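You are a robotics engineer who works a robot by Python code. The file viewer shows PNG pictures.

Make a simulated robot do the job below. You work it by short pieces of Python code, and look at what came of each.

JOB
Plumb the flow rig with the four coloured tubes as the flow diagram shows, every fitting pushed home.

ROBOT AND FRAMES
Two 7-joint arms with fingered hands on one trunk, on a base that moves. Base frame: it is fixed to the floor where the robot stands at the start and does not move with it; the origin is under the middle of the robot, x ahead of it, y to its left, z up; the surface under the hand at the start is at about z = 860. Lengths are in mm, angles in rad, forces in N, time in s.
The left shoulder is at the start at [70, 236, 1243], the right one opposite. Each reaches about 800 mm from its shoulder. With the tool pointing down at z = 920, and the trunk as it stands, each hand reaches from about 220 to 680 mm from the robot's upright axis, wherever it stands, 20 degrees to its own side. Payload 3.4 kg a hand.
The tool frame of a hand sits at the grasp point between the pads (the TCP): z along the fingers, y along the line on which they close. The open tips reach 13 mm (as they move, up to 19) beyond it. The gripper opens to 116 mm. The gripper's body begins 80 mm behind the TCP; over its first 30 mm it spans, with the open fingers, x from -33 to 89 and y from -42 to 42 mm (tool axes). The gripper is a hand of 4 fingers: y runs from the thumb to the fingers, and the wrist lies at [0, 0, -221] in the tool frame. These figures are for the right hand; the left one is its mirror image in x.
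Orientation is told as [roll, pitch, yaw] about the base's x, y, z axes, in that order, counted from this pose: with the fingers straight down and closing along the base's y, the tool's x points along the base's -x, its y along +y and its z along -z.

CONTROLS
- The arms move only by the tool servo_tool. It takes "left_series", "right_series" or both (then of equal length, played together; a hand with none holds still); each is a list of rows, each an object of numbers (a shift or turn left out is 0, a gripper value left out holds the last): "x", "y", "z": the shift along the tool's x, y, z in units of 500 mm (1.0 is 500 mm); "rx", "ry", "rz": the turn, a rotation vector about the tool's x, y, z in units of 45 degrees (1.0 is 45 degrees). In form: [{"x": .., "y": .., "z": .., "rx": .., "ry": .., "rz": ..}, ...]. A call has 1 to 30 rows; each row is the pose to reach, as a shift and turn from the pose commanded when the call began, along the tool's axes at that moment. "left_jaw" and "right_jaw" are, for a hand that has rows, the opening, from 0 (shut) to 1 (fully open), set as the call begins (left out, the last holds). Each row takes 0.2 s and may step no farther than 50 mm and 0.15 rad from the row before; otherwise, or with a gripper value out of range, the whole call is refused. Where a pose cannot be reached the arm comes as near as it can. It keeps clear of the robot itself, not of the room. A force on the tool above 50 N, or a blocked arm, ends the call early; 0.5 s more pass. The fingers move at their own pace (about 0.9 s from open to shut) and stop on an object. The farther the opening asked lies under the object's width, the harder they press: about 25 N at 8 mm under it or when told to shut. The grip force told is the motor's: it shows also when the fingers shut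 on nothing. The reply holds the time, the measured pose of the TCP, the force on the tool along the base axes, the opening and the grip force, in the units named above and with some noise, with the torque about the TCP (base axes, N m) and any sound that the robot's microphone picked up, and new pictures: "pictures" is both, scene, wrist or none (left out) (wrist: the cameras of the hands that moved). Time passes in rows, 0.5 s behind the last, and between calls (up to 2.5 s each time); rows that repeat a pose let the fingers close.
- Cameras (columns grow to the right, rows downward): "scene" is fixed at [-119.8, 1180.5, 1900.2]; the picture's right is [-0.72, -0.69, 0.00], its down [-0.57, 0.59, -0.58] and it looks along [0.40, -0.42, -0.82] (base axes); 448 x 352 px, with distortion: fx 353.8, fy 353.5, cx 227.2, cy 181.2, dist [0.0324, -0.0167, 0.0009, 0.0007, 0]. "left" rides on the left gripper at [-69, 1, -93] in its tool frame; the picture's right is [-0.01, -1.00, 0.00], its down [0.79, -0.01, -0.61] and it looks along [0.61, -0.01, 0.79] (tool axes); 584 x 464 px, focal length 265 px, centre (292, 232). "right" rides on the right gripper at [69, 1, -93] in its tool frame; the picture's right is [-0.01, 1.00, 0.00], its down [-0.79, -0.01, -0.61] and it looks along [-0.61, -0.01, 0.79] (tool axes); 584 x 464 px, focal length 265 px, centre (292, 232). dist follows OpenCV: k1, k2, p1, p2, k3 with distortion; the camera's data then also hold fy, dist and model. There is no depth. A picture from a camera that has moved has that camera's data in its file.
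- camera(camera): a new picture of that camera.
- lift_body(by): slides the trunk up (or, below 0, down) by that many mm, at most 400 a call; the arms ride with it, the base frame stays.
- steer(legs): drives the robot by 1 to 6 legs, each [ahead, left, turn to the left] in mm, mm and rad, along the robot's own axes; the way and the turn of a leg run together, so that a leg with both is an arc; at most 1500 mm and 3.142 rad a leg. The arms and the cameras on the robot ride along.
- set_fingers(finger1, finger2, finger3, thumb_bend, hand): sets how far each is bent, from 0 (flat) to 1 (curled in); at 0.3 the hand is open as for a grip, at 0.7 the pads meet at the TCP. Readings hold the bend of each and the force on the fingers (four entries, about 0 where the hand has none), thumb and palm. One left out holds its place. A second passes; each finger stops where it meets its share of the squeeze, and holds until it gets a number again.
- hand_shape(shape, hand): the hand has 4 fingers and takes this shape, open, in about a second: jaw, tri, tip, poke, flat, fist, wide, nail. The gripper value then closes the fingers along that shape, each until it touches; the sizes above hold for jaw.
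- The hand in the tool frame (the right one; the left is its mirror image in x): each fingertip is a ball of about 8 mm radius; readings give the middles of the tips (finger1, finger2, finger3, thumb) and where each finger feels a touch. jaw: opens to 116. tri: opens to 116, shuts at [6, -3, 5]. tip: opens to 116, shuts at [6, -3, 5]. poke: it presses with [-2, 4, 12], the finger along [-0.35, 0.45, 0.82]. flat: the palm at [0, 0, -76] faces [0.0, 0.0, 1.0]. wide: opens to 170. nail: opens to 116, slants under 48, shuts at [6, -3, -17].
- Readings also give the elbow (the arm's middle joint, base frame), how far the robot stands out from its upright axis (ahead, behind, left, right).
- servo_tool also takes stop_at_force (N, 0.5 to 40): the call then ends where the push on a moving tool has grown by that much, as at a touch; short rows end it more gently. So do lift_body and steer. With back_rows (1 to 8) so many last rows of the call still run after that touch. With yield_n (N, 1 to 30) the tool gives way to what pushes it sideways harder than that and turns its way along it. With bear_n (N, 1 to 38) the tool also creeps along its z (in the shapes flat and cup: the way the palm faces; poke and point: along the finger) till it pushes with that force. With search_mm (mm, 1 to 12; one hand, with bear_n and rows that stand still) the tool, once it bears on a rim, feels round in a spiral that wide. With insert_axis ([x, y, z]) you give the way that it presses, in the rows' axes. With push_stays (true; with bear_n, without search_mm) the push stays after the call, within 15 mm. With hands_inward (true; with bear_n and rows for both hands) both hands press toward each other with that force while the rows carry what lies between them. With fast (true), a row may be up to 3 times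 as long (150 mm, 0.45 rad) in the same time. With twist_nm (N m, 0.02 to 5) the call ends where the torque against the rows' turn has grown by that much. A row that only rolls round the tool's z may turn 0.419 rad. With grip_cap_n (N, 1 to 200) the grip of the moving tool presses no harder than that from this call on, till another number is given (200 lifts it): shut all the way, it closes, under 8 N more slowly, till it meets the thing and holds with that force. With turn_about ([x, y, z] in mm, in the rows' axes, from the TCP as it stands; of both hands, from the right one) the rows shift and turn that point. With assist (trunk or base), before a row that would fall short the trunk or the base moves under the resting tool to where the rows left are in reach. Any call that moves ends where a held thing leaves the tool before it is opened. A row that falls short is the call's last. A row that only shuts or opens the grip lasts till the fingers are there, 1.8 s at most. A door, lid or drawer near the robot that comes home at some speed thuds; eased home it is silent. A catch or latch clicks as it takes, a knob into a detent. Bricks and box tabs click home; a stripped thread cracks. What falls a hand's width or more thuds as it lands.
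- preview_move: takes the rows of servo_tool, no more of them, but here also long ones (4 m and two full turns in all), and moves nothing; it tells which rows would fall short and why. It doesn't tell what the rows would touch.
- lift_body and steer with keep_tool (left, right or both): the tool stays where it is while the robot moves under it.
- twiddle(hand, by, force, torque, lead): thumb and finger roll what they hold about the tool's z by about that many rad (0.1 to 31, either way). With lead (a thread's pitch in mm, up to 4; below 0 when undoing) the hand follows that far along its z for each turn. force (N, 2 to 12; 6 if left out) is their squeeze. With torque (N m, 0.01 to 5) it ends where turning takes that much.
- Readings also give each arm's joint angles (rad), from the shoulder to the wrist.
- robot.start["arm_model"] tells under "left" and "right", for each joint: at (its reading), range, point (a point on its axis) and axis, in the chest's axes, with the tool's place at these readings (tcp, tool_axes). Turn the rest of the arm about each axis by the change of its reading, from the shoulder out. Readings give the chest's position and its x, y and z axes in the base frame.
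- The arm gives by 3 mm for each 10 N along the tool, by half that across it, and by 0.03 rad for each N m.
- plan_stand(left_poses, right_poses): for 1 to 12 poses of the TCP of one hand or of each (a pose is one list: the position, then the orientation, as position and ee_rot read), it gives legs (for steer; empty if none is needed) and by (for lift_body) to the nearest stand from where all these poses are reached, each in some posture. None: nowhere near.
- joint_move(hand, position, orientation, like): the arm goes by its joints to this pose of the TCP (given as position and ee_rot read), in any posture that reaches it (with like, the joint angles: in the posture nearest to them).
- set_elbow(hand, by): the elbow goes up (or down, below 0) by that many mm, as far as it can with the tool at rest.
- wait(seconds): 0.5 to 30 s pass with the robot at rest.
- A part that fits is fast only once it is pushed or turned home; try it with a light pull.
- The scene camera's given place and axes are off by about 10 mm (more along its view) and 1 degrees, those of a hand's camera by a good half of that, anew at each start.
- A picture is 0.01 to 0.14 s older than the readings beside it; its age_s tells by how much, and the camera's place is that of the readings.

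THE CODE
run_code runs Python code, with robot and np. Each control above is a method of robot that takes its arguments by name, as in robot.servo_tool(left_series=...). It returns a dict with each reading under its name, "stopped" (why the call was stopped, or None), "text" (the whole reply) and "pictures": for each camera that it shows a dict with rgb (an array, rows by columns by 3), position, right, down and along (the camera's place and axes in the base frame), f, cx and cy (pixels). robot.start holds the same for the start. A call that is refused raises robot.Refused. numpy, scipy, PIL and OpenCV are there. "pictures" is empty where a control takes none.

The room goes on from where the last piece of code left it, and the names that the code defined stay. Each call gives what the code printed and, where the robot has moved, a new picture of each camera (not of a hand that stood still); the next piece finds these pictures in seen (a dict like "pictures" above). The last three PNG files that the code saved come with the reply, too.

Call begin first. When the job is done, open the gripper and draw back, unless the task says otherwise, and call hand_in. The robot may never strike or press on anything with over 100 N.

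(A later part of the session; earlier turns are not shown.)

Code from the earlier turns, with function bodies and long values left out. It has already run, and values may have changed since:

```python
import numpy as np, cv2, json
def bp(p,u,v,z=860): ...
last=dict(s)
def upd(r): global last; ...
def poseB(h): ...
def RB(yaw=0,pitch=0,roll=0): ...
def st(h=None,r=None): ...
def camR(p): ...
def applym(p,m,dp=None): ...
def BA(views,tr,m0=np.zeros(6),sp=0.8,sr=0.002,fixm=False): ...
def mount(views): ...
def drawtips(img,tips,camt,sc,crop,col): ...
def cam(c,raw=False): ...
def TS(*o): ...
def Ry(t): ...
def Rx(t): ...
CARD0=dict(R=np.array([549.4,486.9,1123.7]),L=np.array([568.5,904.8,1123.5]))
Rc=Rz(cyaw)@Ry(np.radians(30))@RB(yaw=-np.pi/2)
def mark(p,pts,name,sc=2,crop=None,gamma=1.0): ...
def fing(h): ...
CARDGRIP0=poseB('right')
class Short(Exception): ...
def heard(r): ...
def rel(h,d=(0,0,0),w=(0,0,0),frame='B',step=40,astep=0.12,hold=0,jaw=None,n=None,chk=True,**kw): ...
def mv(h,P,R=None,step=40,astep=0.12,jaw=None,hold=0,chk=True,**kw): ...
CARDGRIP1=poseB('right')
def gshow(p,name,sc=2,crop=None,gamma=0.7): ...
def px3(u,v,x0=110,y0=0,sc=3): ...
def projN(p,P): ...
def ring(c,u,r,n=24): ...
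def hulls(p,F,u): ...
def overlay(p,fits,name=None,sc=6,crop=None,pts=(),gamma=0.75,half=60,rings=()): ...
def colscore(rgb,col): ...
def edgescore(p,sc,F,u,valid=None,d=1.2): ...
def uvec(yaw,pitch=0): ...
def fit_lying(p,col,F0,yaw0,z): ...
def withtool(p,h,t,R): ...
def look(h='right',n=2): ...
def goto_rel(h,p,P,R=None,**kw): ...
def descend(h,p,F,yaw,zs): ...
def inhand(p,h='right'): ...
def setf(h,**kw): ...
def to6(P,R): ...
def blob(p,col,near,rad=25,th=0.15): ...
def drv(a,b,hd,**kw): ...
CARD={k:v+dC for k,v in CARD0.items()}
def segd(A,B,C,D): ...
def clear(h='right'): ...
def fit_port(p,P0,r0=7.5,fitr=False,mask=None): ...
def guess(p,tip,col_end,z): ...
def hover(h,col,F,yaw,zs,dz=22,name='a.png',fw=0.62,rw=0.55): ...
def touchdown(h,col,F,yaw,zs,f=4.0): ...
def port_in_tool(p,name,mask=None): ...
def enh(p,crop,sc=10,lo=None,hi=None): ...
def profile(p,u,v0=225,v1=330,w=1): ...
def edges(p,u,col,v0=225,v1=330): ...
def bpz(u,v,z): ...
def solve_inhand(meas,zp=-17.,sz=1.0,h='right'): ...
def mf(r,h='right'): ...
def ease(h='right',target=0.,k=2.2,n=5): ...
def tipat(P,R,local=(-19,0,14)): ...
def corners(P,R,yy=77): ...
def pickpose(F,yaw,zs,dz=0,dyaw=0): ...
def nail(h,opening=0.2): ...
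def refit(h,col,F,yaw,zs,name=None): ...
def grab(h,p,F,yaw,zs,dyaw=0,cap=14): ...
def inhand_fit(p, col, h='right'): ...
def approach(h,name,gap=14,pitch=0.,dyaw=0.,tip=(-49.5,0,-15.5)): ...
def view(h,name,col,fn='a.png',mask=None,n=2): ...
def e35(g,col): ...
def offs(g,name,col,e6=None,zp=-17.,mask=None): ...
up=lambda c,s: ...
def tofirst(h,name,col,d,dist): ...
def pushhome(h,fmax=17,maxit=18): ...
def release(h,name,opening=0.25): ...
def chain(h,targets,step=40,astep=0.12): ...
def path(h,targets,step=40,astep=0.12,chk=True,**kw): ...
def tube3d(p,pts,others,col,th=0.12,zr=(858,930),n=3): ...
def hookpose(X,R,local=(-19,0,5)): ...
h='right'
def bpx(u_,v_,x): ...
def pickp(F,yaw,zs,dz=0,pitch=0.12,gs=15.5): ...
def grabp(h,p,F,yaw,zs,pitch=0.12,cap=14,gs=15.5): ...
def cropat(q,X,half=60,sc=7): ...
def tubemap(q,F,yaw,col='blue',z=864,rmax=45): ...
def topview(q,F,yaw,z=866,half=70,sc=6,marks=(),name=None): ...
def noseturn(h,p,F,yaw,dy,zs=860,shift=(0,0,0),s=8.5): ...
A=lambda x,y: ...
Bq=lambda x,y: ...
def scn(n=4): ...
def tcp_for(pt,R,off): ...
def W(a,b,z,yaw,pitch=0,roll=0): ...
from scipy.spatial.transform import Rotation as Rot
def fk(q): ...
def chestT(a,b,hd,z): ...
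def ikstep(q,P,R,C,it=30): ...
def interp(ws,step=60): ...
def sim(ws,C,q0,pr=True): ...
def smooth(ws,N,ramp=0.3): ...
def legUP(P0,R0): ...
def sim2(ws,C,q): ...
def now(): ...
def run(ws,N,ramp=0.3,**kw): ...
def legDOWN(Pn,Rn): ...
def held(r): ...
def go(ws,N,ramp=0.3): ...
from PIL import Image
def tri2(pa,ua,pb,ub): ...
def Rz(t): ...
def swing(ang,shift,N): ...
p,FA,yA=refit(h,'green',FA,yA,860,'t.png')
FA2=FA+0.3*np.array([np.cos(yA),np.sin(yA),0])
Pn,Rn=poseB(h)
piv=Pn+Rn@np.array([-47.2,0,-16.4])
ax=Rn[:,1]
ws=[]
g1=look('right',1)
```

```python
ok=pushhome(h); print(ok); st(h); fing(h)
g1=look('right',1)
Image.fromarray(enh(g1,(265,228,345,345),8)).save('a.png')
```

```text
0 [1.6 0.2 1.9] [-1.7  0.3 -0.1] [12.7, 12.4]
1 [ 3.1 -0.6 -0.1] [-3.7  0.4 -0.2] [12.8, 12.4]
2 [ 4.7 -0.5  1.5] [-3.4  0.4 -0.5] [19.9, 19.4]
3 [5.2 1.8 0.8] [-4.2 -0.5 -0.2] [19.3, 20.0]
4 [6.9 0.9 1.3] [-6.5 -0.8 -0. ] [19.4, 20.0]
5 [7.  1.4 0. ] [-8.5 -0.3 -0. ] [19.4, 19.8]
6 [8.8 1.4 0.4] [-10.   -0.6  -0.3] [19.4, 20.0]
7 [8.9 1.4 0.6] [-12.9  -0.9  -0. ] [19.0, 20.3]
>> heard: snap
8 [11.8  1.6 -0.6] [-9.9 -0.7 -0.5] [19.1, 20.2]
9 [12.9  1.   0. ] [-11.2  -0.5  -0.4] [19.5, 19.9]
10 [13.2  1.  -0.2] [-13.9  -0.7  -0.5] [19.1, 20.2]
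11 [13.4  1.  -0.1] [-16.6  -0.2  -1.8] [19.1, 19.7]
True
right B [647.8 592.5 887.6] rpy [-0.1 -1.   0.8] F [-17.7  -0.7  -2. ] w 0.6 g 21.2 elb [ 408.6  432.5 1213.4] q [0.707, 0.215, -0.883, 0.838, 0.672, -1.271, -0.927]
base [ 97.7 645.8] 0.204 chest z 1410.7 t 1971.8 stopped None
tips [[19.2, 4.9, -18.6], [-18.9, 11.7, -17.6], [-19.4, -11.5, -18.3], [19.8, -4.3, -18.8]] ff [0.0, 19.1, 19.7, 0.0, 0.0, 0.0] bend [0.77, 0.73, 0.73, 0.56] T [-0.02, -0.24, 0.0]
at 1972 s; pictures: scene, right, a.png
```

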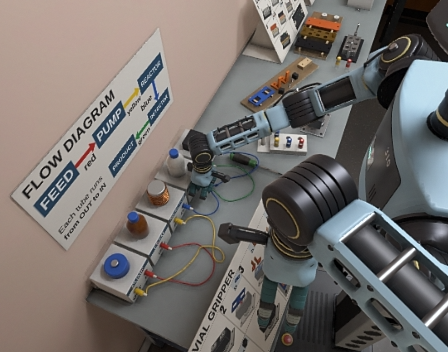

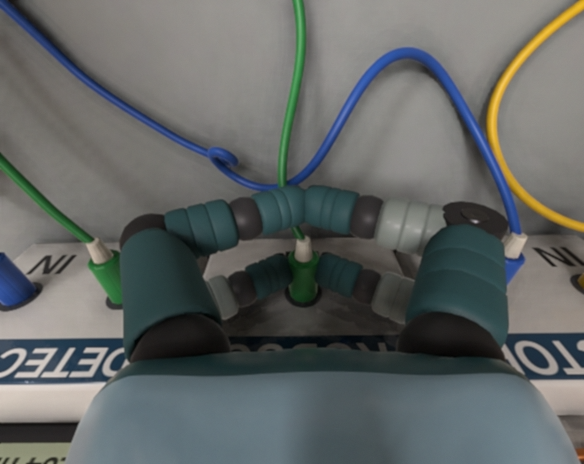

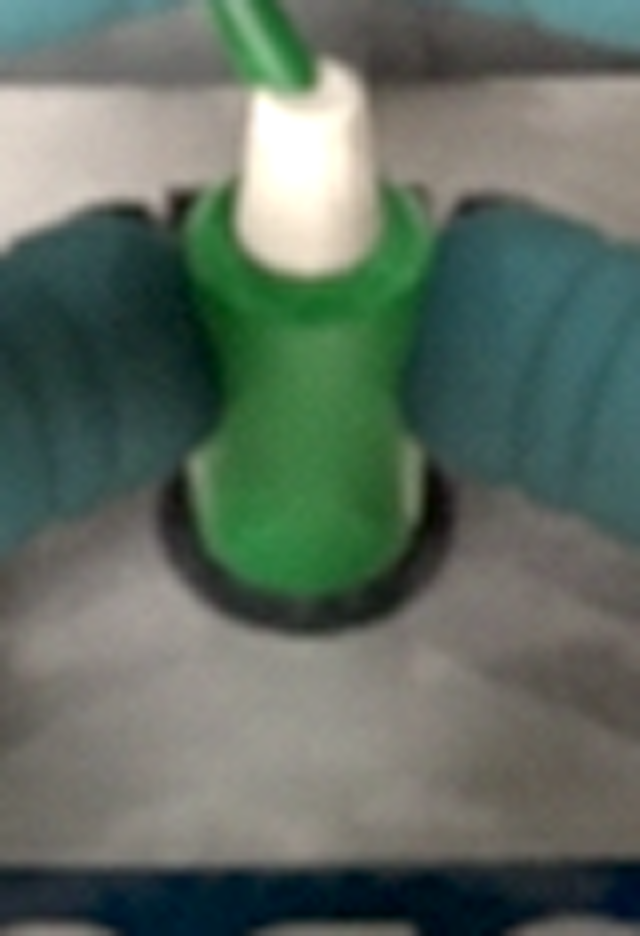

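```python
release(h,'prod',opening=0.2)
rel(h,(-25,-10,45),step=15); st(h)
mv(h,np.array([560,560,1080.]),RB(0,0,0),step=30,jaw=1.0); st(h); clear(h)
p=look('right',2); gshow(p,'r.png',sc=2)
```

```text
ease [647.3 592.6 887.4] [-11.6  -1.2  -0.3]
  ease [646.7 592.6 887.5] [-3.  -0.9 -0.9]
  ease [646.6 592.5 887.4] [ 1.6 -0.3 -0.9]
  ease [646.6 592.5 887.4] [ 3.   0.  -0.7]
  ease [647.1 592.5 887.4] [-3.2 -0.1 -1.4]
  ease [647.  592.  886.9] [-3.9 -0.2 -1.4]
right B [641.7 592.9 913.9] rpy [ 0.1 -0.9  0.9] F [0.1 0.4 0.7] w 23.1 g 0.0 elb [ 405.4  407.4 1211.2] q [0.668, 0.293, -0.871, 1.051, 0.67, -1.377, -0.859]
base [ 97.7 645.8] 0.204 chest z 1410.3 t 1985.0 stopped None
right B [617.  582.9 956.2] rpy [ 0.2 -1.   0.9] F [-0.2  0.4 -0.8] w 23.1 g 0.1 elb [ 389.   372.8 1208.6] q [0.604, 0.422, -0.84, 1.37, 0.693, -1.532, -0.759]
base [ 97.7 645.8] 0.204 chest z 1410.5 t 1986.2 stopped None
right B [ 559.   559.2 1081.3] rpy [ 0.1 -0.2  0.1] F [-0.1 -0.5  0.1] w 115.8 g 0.0 elb [ 392.1  308.2 1235.9] q [0.621, 0.665, -0.78, 1.915, 0.918, -1.845, -0.511]
base [ 97.7 645.8] 0.204 chest z 1410.2 t 1987.8 stopped None
card clearance upper/fore/hand/cam [369, 250, 179, 139] reach 382
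at 1988 s; pictures: scene, right, left, a.png, r.png
```

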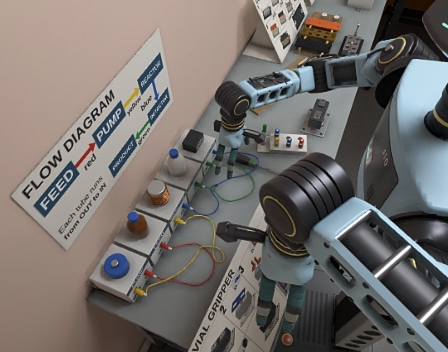

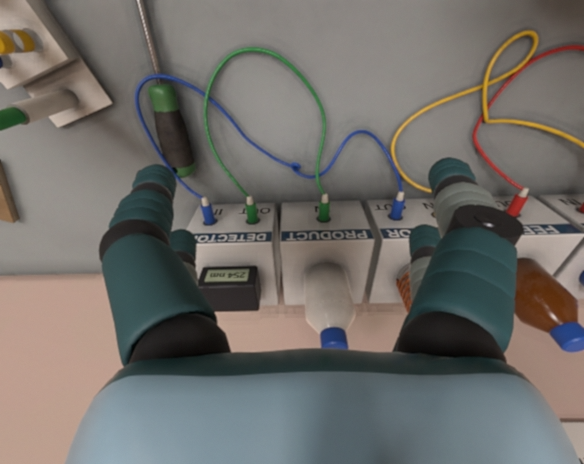

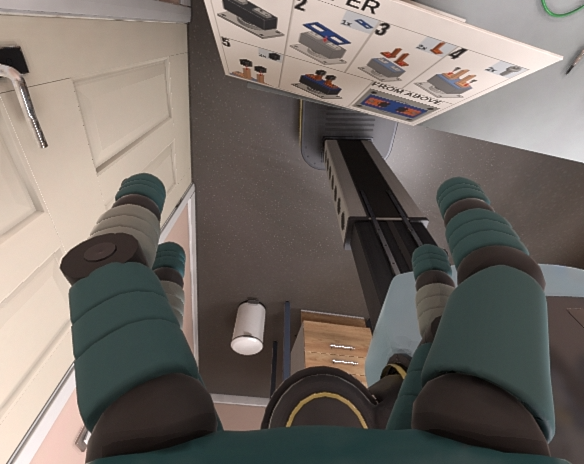

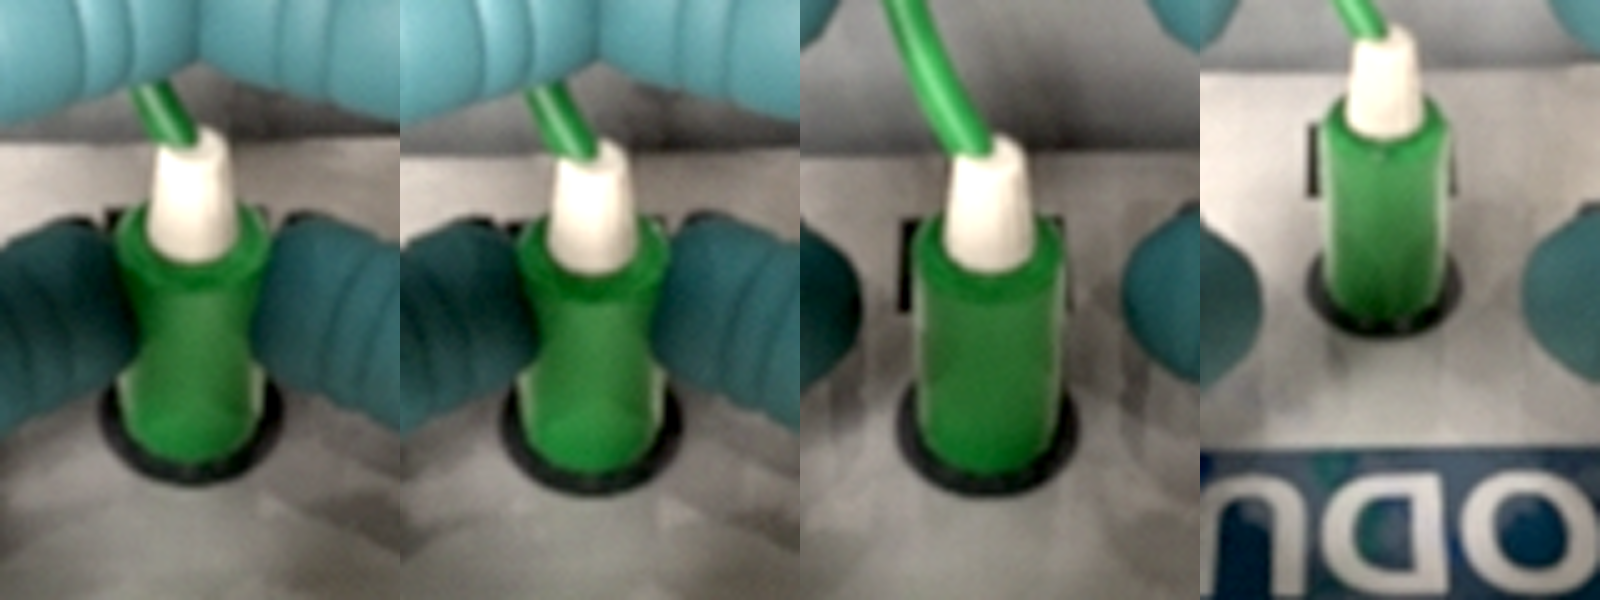

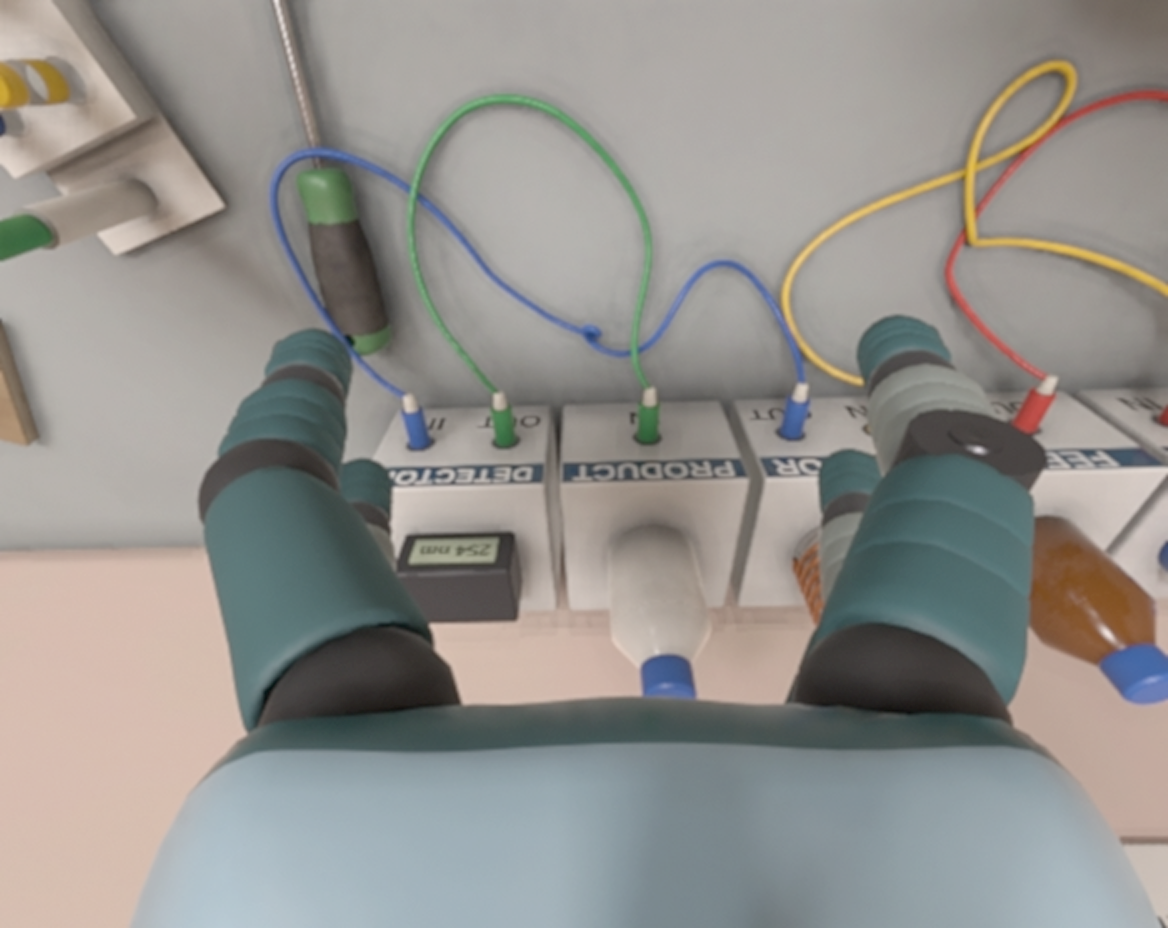

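```python
print(CARD0, CARD, CARDGRIP0, CARDGRIP1, np.round(Rc,3))
upd(robot.hand_shape(shape='jaw',hand=h))
mv(h,np.array([560,540,1240.]),RB(np.radians(-20),0,0),step=30); st(h); clear(h)
r=drv(111,764,0.0,stop_at_force=20); st(h); clear(h); st('left')
G1=np.array(CARDGRIP1[0] if isinstance(CARDGRIP1,(tuple,list)) and len(CARDGRIP1)==2 else CARDGRIP1,float)
chain(h,[(G1-Rc[:,2]*130+[0,-80,10],Rc),(G1-Rc[:,2]*90,Rc),(G1,Rc),(G1+[0,-180,3],Rc),(G1+[0,-180,0]-Rc[:,2]*90,Rc)],step=45,astep=0.2)
```

```text
{'R': array([ 549.4,  486.9, 1123.7]), 'L': array([ 568.5,  904.8, 1123.5])} {'R': array([ 416.3,  666.7, 1125.2]), 'L': array([ 435.4, 1084.6, 1125. ])} (array([ 543.9,  694.2, 1097.2]), array([[ 0. ,  0.9, -0.5],
       [ 1. , -0. ,  0. ],
       [ 0. , -0.5, -0.9]])) (array([ 410.8,  874.1, 1098.7]), array([[ 0. ,  0.9, -0.5],
       [ 1. , -0. ,  0. ],
       [-0. , -0.5, -0.9]])) [[ 0.   0.9 -0.5]
 [ 1.  -0.   0. ]
 [ 0.  -0.5 -0.9]]
right B [ 559.8  540.8 1239.8] rpy [  0.    0.2 -19.9] F [-0.3 -0.6 -0.1] w 115.8 g 0.0 elb [ 437.4  274.3 1373.6] q [1.306, 0.897, -1.105, 1.983, 1.52, -1.869, 0.019]
base [ 97.7 645.8] 0.204 chest z 1411.3 t 1990.5 stopped None
card clearance upper/fore/hand/cam [417, 384, 223, 245] reach 365
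base [113.5 767.2] -0.6 None
right B [ 542.3  567.  1240.6] rpy [  0.1   0.2 -31.9] F [ 0.2 -0.5  0. ] w 115.8 g 0.0 elb [ 369.5  333.2 1371.9] q [1.304, 0.895, -1.103, 1.983, 1.52, -1.869, 0.017]
base [113.5 767.2] -0.01 chest z 1411.0 t 1995.3 stopped None
card clearance upper/fore/hand/cam [381, 361, 198, 228] reach 367
left B [ 382.1 1024.2 1390.8] rpy [ 0.   0.1 -0.3] F [-0.7 -0.2 -0.1] w 115.9 g 0.0 elb [ 138.6 1207.9 1585.1] q [0.403, 2.25, 0.267, 2.33, -0.628, 1.585, -0.855]
base [113.5 767.2] -0.01 chest z 1411.0 t 1995.3 stopped None
18 every row is in reach
at 1995 s; pictures: scene, right, left
```

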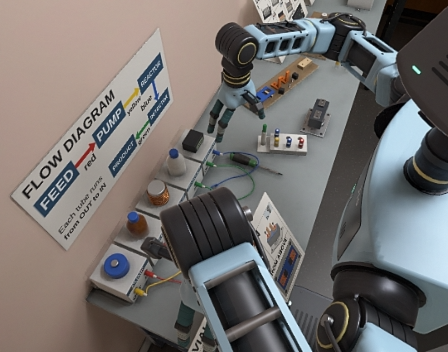

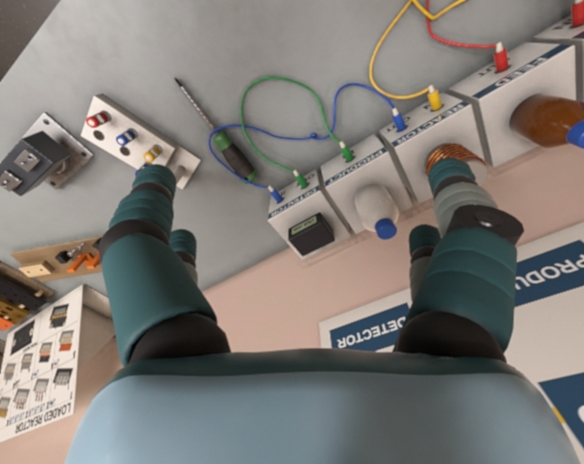

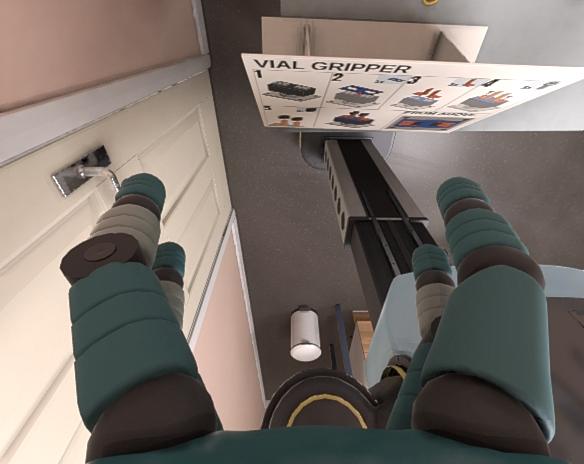

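```python
path(h,[(G1-Rc[:,2]*140+[0,-100,10],Rc),(G1-Rc[:,2]*90,Rc)],step=30,astep=0.1); st(h)
rel(h,(0,0,0),jaw=0.5,hold=2,grip_cap_n=200)
p=look('right',2); gshow(p,'r.png',sc=2)
Pt,Rt=p['tool']
def proj(p,X):
    d=np.array(X)-p['position']; return np.array([p['cx']+p['f']*(d@p['right'])/(d@p['along']),p['cy']+p['f']*(d@p['down'])/(d@p['along'])])
for t in (0.0,0.3,0.5,0.7): print(t,proj(p,CARD['R']*(1-t)+CARD['L']*t))
```

```text
right B [ 454.6  874.6 1176.3] rpy [-30.2   0.2 -92.4] F [ 0.4 -0.7 -0.6] w 115.8 g 0.0 elb [ 448.4  583.6 1386.1] q [1.471, -0.099, -1.592, 1.182, 1.993, -1.653, 1.328]
base [113.5 767.2] -0.008 chest z 1412.2 t 1999.3 stopped None
0.0 [299.8 342.4]
0.3 [299.9 261.3]
0.5 [300.  167.7]
0.7 [300.2  -3. ]
at 2002 s; pictures: scene, right, r.png
```

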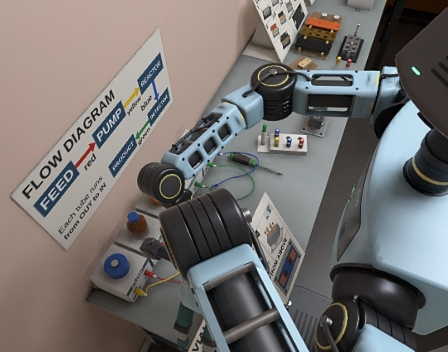

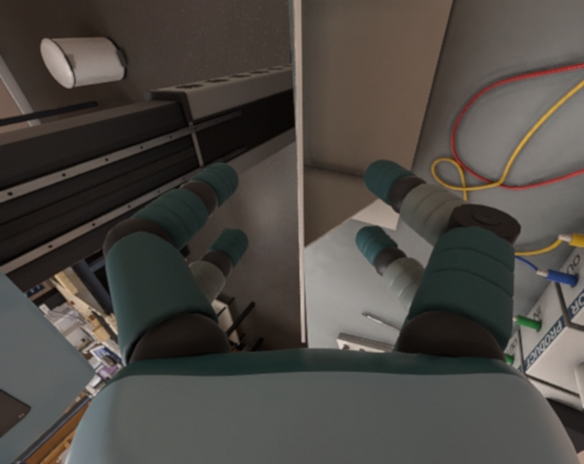

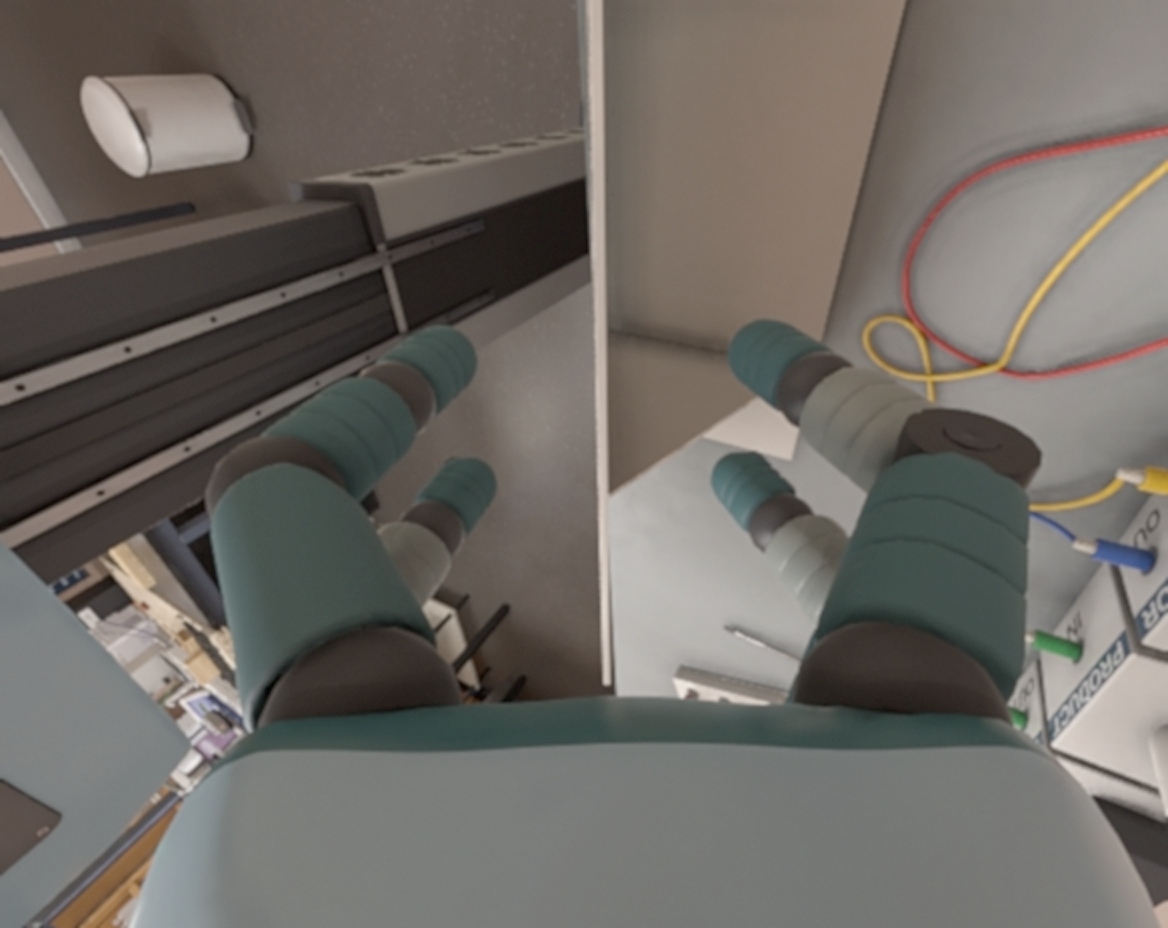

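```python
mv(h,G1-Rc[:,2]*30,Rc,step=15,stop_at_force=5); 
mv(h,G1,Rc,step=6,stop_at_force=5); st(h)
rel(h,(0,0,0),jaw=0.0,hold=4,grip_cap_n=200); st(h); fing(h)
r=robot.wait(seconds=0.8); print(r['right_mean force'])
rel(h,(0,0,4),step=1,hold=3,chk=False); st(h); fing(h)
r=robot.wait(seconds=0.8); print(r['right_mean force'])
```

```text
right B [ 409.6  875.  1098.6] rpy [-29.8   0.1 -92.2] F [ 0.8  0.7 -0.5] w 57.3 g 0.0 elb [ 444.3  576.6 1344.8] q [1.328, -0.07, -1.689, 1.321, 1.876, -1.491, 1.393]
base [113.5 767.2] -0.008 chest z 1412.2 t 2006.7 stopped None
right B [ 410.5  875.  1096.4] rpy [-29.7   0.2 -92.2] F [ 0.2 -0.1 -1.4] w 4.5 g 24.6 elb [ 442.3  576.5 1342.2] q [1.326, -0.068, -1.689, 1.323, 1.873, -1.487, 1.393]
base [113.5 767.2] -0.008 chest z 1412.1 t 2010.2 stopped None
tips [[19.2, 5.7, 3.1], [-18.8, 3.3, 2.7], [-18.9, -8.2, 1.0], [19.4, -6.9, 3.2]] ff [22.4, 20.3, 17.5, 0.1, 24.3, 0.0] bend [0.71, 0.72, 0.71, 0.69] T [0.05, -0.02, 0.03]
[-0.44, -0.2, -0.07]
right B [ 410.1  875.4 1100.3] rpy [-29.6   0.2 -92.2] F [-0.1 -0.2 -2. ] w 4.5 g 24.8 elb [ 447.4  574.6 1348.5] q [1.347, -0.068, -1.702, 1.332, 1.894, -1.478, 1.396]
base [113.5 767.2] -0.008 chest z 1412.5 t 2012.5 stopped None
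tips [[19.2, 5.7, 3.1], [-18.8, 3.3, 2.7], [-18.4, -7.8, 1.6], [19.4, -6.9, 3.2]] ff [23.0, 20.1, 18.1, 0.0, 23.8, 0.1] bend [0.71, 0.72, 0.71, 0.69] T [-0.03, -0.11, 0.04]
[-0.03, -0.18, -2.49]
at 2013 s; pictures: scene, right
```

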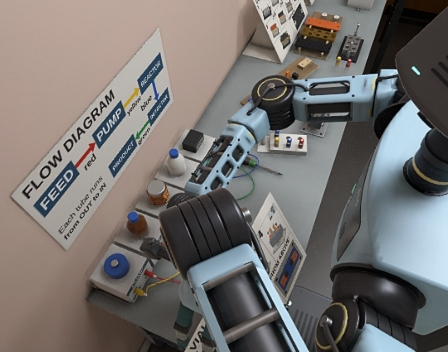

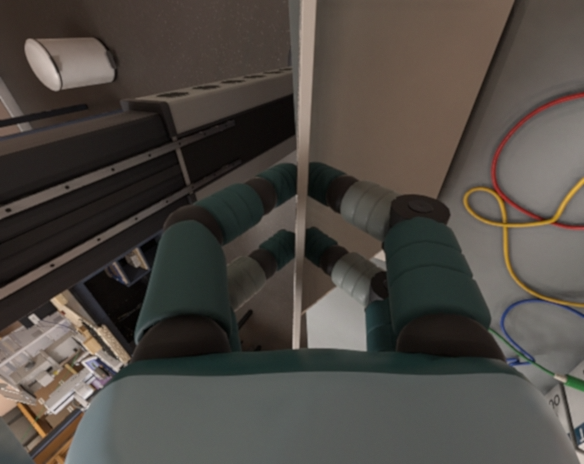

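```python
rel(h,(2,-90,0),step=6,stop_at_force=6,hold=1); st(h); fing(h)
rel(h,(2,-90,0),step=6,stop_at_force=6,hold=3); st(h); fing(h)
for k in range(8):
    r=robot.wait(seconds=0.6); fz=r['right_mean force'][2]; print(r['right_mean force'])
    if fz>-0.5: break
    rel(h,(0,0,-1.2),n=1,hold=1,chk=False)
st(h)
p=look('right',2); gshow(p,'r.png',sc=2)
```

```text
right B [ 410.8  786.4 1101.5] rpy [-29.9   0.1 -92.4] F [-0.5  0.7 -2.4] w 4.5 g 25.1 elb [ 445.6  487.9 1352.6] q [1.377, 0.251, -1.719, 1.648, 1.885, -1.466, 1.389]
base [113.5 767.2] -0.008 chest z 1410.9 t 2017.4 stopped None
tips [[18.7, 4.8, 4.2], [-19.6, 3.8, 3.8], [-18.4, -7.8, 1.6], [19.4, -6.9, 3.2]] ff [23.4, 19.9, 18.6, 0.0, 23.7, 0.0] bend [0.71, 0.72, 0.71, 0.69] T [0.04, -0.08, -0.02]
right B [ 412.   695.3 1101.6] rpy [-29.9   0.1 -92.4] F [ 0.1  0.1 -2.4] w 4.4 g 25.3 elb [ 423.4  409.8 1361.3] q [1.4, 0.56, -1.747, 1.861, 1.864, -1.482, 1.295]
base [113.5 767.2] -0.008 chest z 1409.0 t 2021.8 stopped None
tips [[18.7, 4.8, 4.2], [-19.6, 3.8, 3.8], [-18.4, -7.8, 1.6], [19.4, -6.9, 3.2]] ff [23.5, 19.8, 18.1, 0.0, 23.9, 0.1] bend [0.71, 0.72, 0.71, 0.69] T [0.04, -0.12, 0.03]
[-0.05, 0.05, -2.44]
[0.16, -0.2, -2.17]
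[-0.03, 0.0, -2.49]
[0.09, 0.54, -1.89]
[0.7, -0.06, -1.17]
[0.48, 0.01, -0.66]
[0.23, -0.84, 3.63]
right B [ 412.5  695.5 1095.4] rpy [-30.    0.3 -92.4] F [-0.3 -1.4  2.7] w 4.1 g 25.2 elb [ 424.5  409.9 1361.8] q [1.389, 0.552, -1.751, 1.845, 1.855, -1.477, 1.285]
base [113.5 767.2] -0.008 chest z 1410.7 t 2030.0 stopped None
at 2031 s; pictures: scene, right, r.png
```

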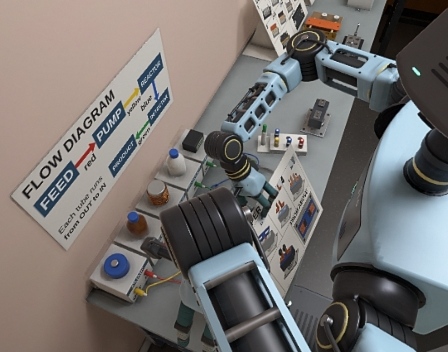

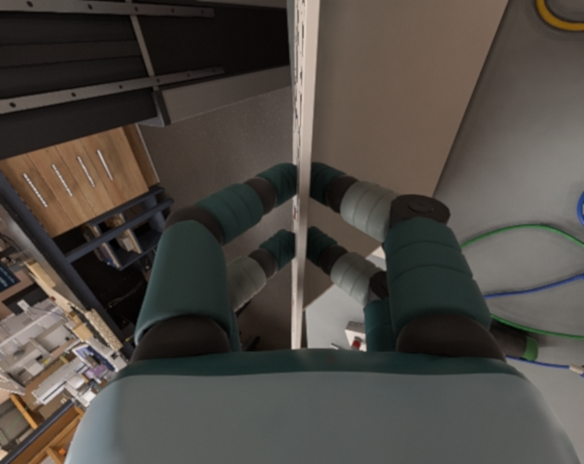

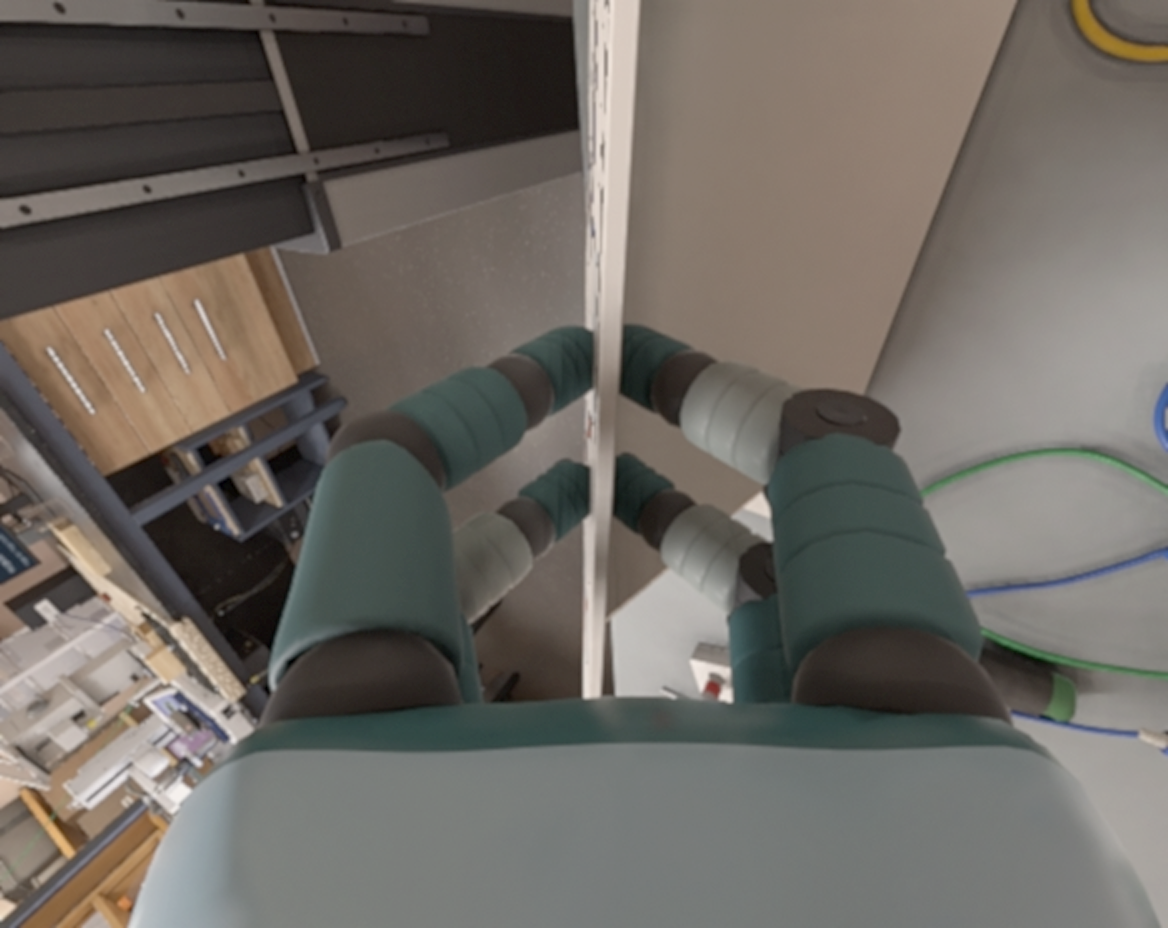

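```python
rel(h,(0,0,0.8),n=1,chk=False)
rel(h,(0,0,0),jaw=0.5,hold=4,chk=False)
Pn,Rn=poseB(h)
mv(h,Pn-Rc[:,2]*100,Rc,step=15); st(h)
p=look('right',2); pa_=p; gshow(p,'r.png',sc=2)
mv(h,np.array([500,690,1270.]),RB(np.radians(-45),0,0),step=25,astep=0.1); 
mv(h,np.array([480,690,1270.]),RB(np.radians(-2.6),0,0),step=25,astep=0.1,jaw=1.0); st(h)
p=look('right',2); gshow(p,'r2.png',sc=2)
```

```text
right B [ 463.6  692.2 1180.3] rpy [-30.1   0.1 -92.4] F [-0.1  0.4  0.4] w 57.5 g 0.2 elb [ 429.9  417.4 1393.4] q [1.515, 0.524, -1.616, 1.714, 2.005, -1.681, 1.239]
base [113.5 767.2] -0.008 chest z 1410.0 t 2035.5 stopped None
right B [ 479.5  688.9 1270.4] rpy [-0.1 -0.1 -3. ] F [-0.2  0.8  0.9] w 115.7 g 0.1 elb [ 420.   394.  1439.2] q [1.665, 0.62, -1.405, 2.072, 1.742, -1.724, -0.052]
base [113.5 767.2] -0.008 chest z 1414.2 t 2040.1 stopped None
at 2040 s; pictures: scene, right, r.png, r2.png
```

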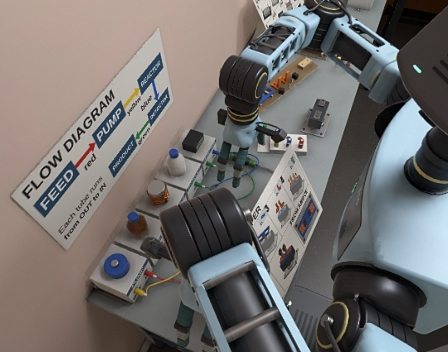

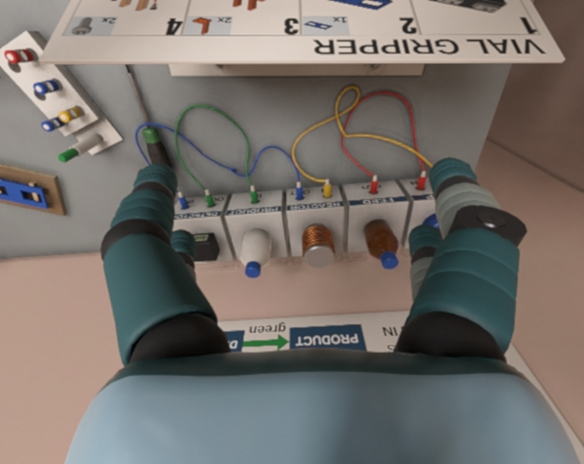

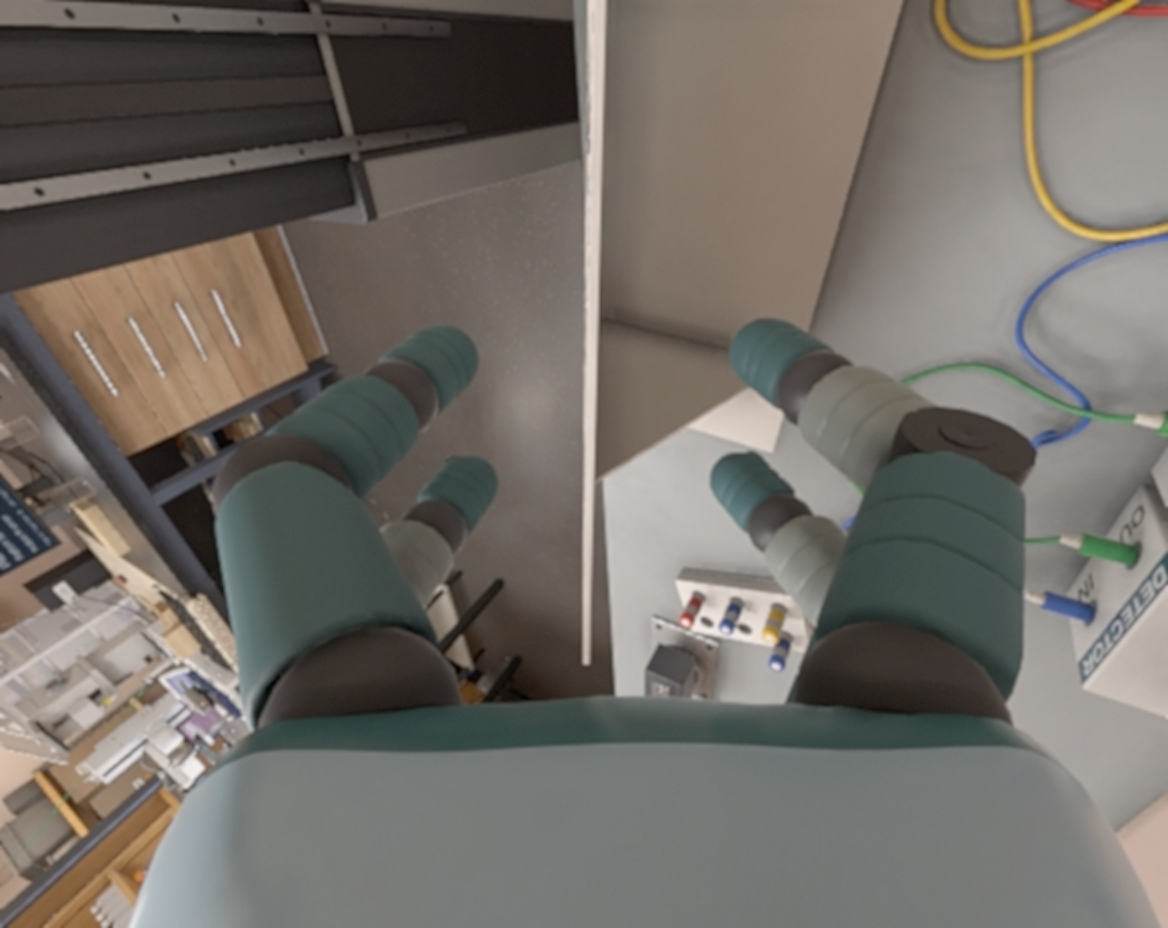

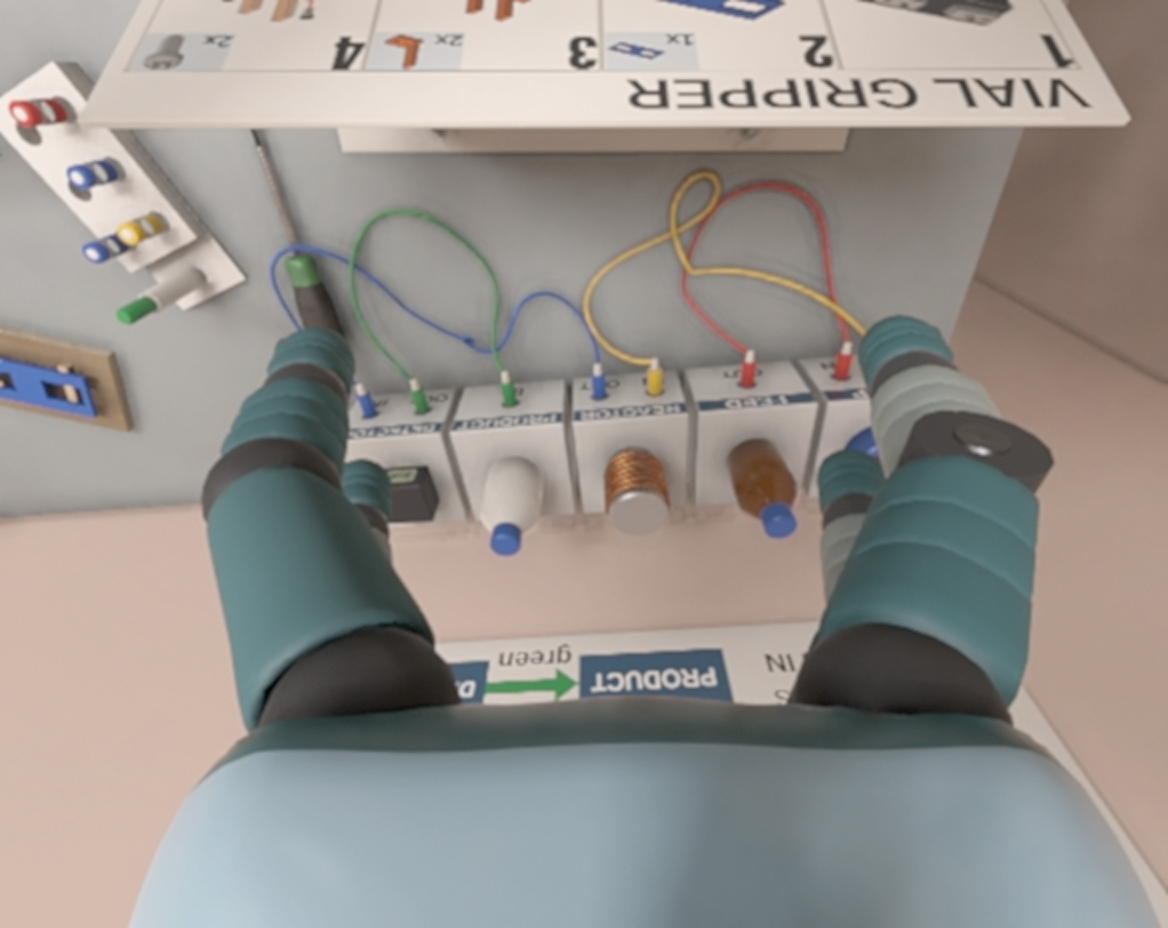

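```python
print('ridge R',bp(p,38,61.5,1124),'L',bp(p,565,61,1124))
print('plate R',bp(p,171,75.5,862),'L',bp(p,422.5,75,862))
print('green apex',bp(p,205,105,862),'yellow',bp(p,351,86,862),'red',bp(p,385,92,862))
r=drv(-85,800,0.0,stop_at_force=20); st(h); st('left')
Rq=RB(np.radians(-2.6),0,0)
chain(h,[(np.array([225,698,1230.]),Rq),(np.array([215,698,887.]),Rq),(np.array([390,690,887.]),Rq)],step=30)
```

```text
ridge R [ 410.9  485.  1124. ] L [ 441.7  905.8 1124. ]
plate R [451.5 482.3 862. ] L [481.9 903.5 862. ]
green apex [500.5 526.8 862. ] yellow [489.5 784.8 862. ] red [503.1 844.2 862. ]
base [-80.1 799.3] 0.1 None
right B [ 286.6  725.6 1271.3] rpy [-0.  -0.1 -2.6] F [1.1 0.2 0.1] w 115.7 g 0.1 elb [ 228.8  430.2 1439.9] q [1.665, 0.616, -1.405, 2.07, 1.742, -1.724, -0.051]
base [-80.1 799.3] 0.002 chest z 1413.9 t 2045.1 stopped None
left B [ 183.7 1060.3 1391.4] rpy [-0.   0.1  0.2] F [ 1.1  0.4 -0.2] w 115.9 g 0.1 elb [ -57.2 1247.2 1588.4] q [0.403, 2.246, 0.264, 2.335, -0.632, 1.581, -0.852]
base [-80.1 799.3] 0.002 chest z 1413.9 t 2045.1 stopped None
21 every row is in reach
at 2045 s; pictures: scene, right, left
```

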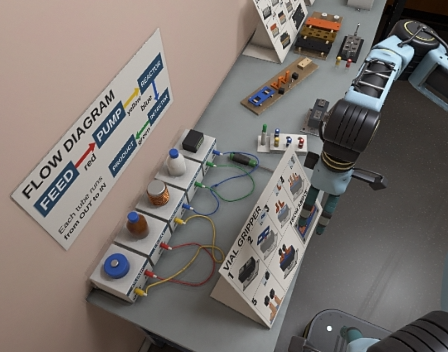

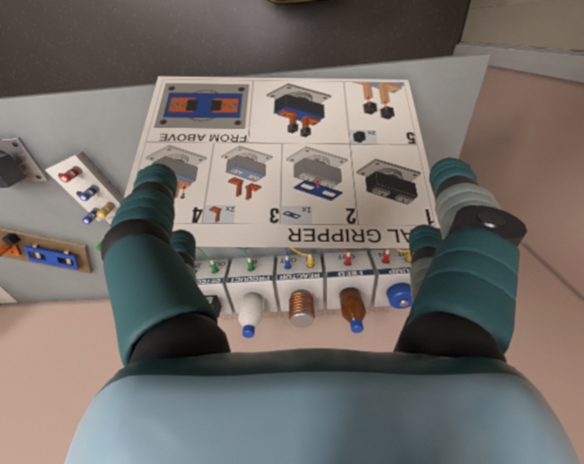

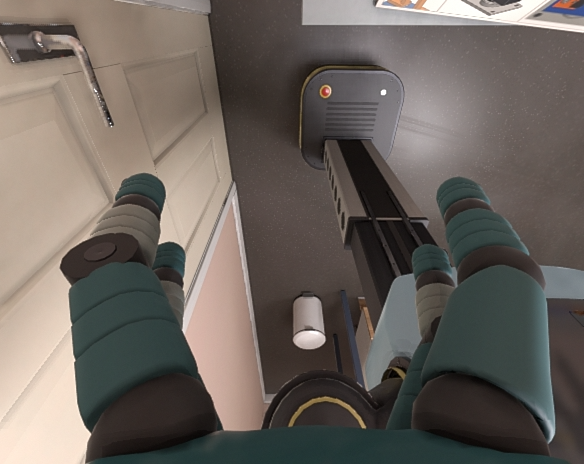

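```python
p=look('right',1)
fR=bp(p,157,76,862); fL=bp(p,408,80,862); print(fR,fL)
mid=(fR+fL)/2
mv(h,np.array([215,mid[1]+1,1200.]),Rq,step=30)
mv(h,np.array([mid[0]-50,mid[1]+1,920.]),Rq,step=25,stop_at_force=10); st(h)
mv(h,np.array([mid[0]-40,mid[1]+1,888.]),Rq,step=8,stop_at_force=6); st(h)
p=look('right',1); gshow(p,'r.png',sc=2)
```

```text
[259.2 494.6 862. ] [293.3 917.6 862. ]
right B [226.9 706.7 921.3] rpy [ 0.1  0.1 -2.5] F [ 0.4 -0.   0.1] w 115.7 g 0.1 elb [ 200.3  438.5 1280.8] q [1.052, 0.576, -1.941, 1.878, 0.897, -1.145, 0.014]
base [-80.1 799.3] 0.0 chest z 1413.8 t 2058.3 stopped None
right B [238.2 705.9 886.6] rpy [-0.1  0.1 -2.5] F [ 0.3  0.7 -0.1] w 115.7 g 0.1 elb [ 196.   452.3 1271.3] q [1.018, 0.518, -1.967, 1.733, 0.901, -1.063, -0.026]
base [-80.1 799.3] 0.0 chest z 1410.7 t 2060.2 stopped None
at 2060 s; pictures: scene, right, r.png
```

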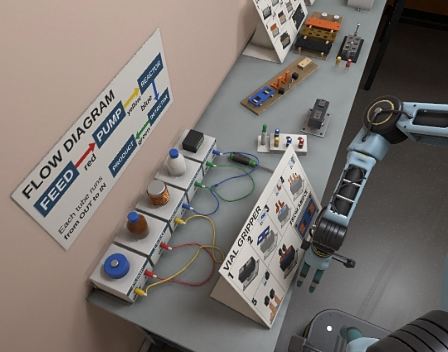

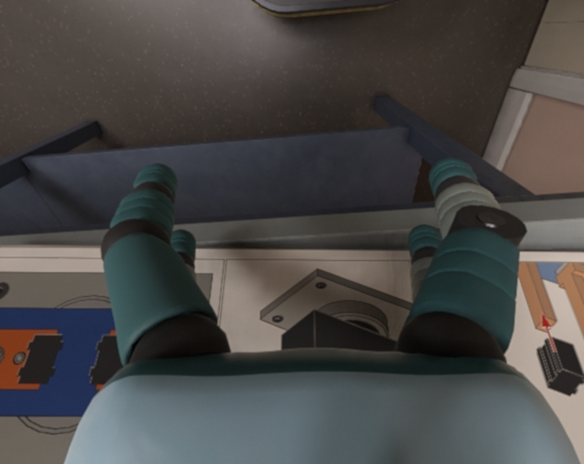

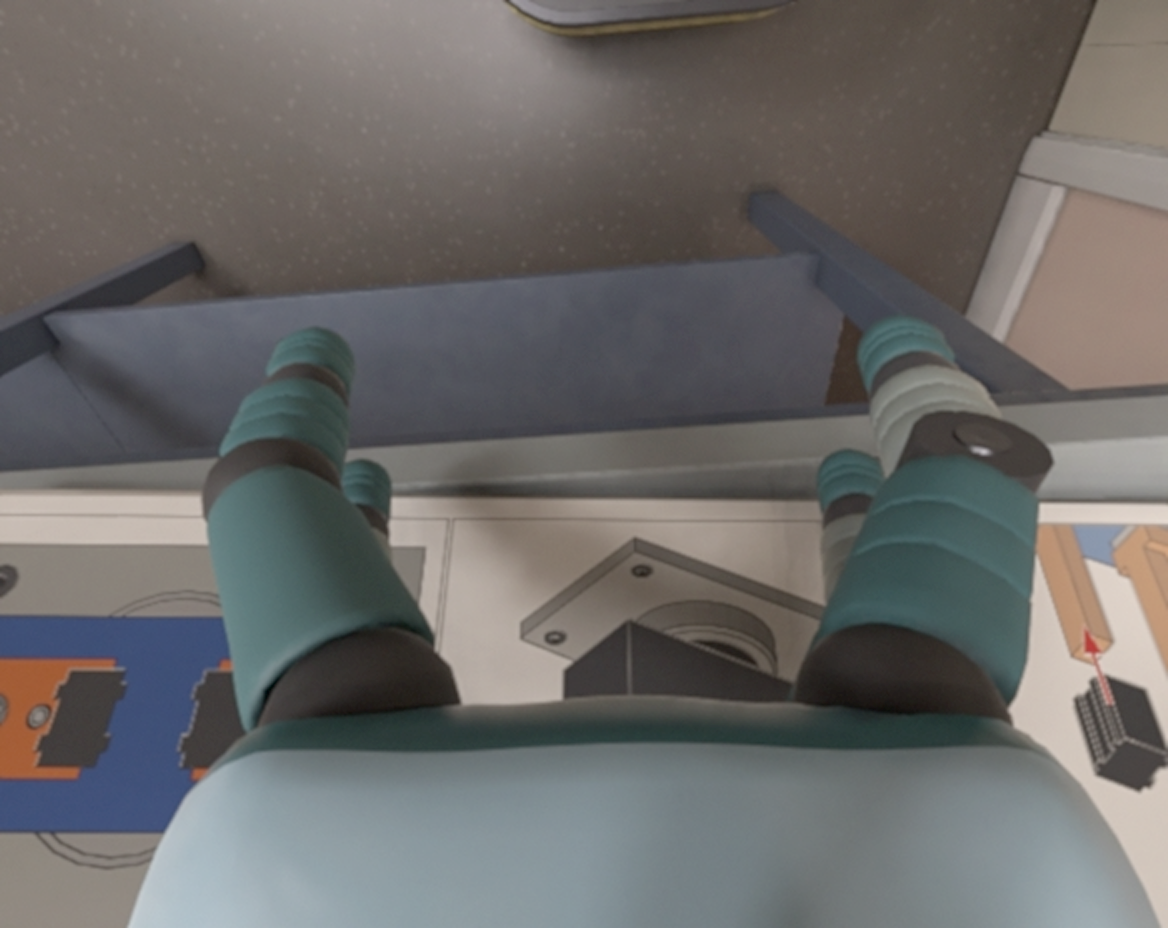

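```python
def shot(name='s.png'):
    s_=scn(3)
    Image.fromarray(s_['rgb']).crop((100,120,340,340)).resize((1200,1100),Image.LANCZOS).save(name)
for k in range(4):
    r=rel(h,(16,0,0),step=4,stop_at_force=12,chk=False); print(np.round(poseB(h)[0],1),r['right_contact_force'],r['right_finger forces'],r['stopped'])
    if r['stopped']: break
shot()
```

```text
[253.5 707.1 886.9] [-0.5, -0.4, 0.6] [0.0, 0.0, 0.1, 0.0, 0.1, 0.0] None
[268.2 706.8 887.8] [-0.5, -0.1, -0.4] [0.1, 0.1, 1.2, 0.1, 0.1, 0.1] None
[284.7 706.2 885.1] [-0.9, 0.1, -0.1] [0.0, 0.3, 0.6, 0.1, 0.1, 0.0] None
[299.9 708.5 886.8] [-1.6, -0.6, 0.9] [0.0, 1.2, 0.7, 0.0, 0.0, 0.0] None
at 2066 s; pictures: scene, right, s.png
```

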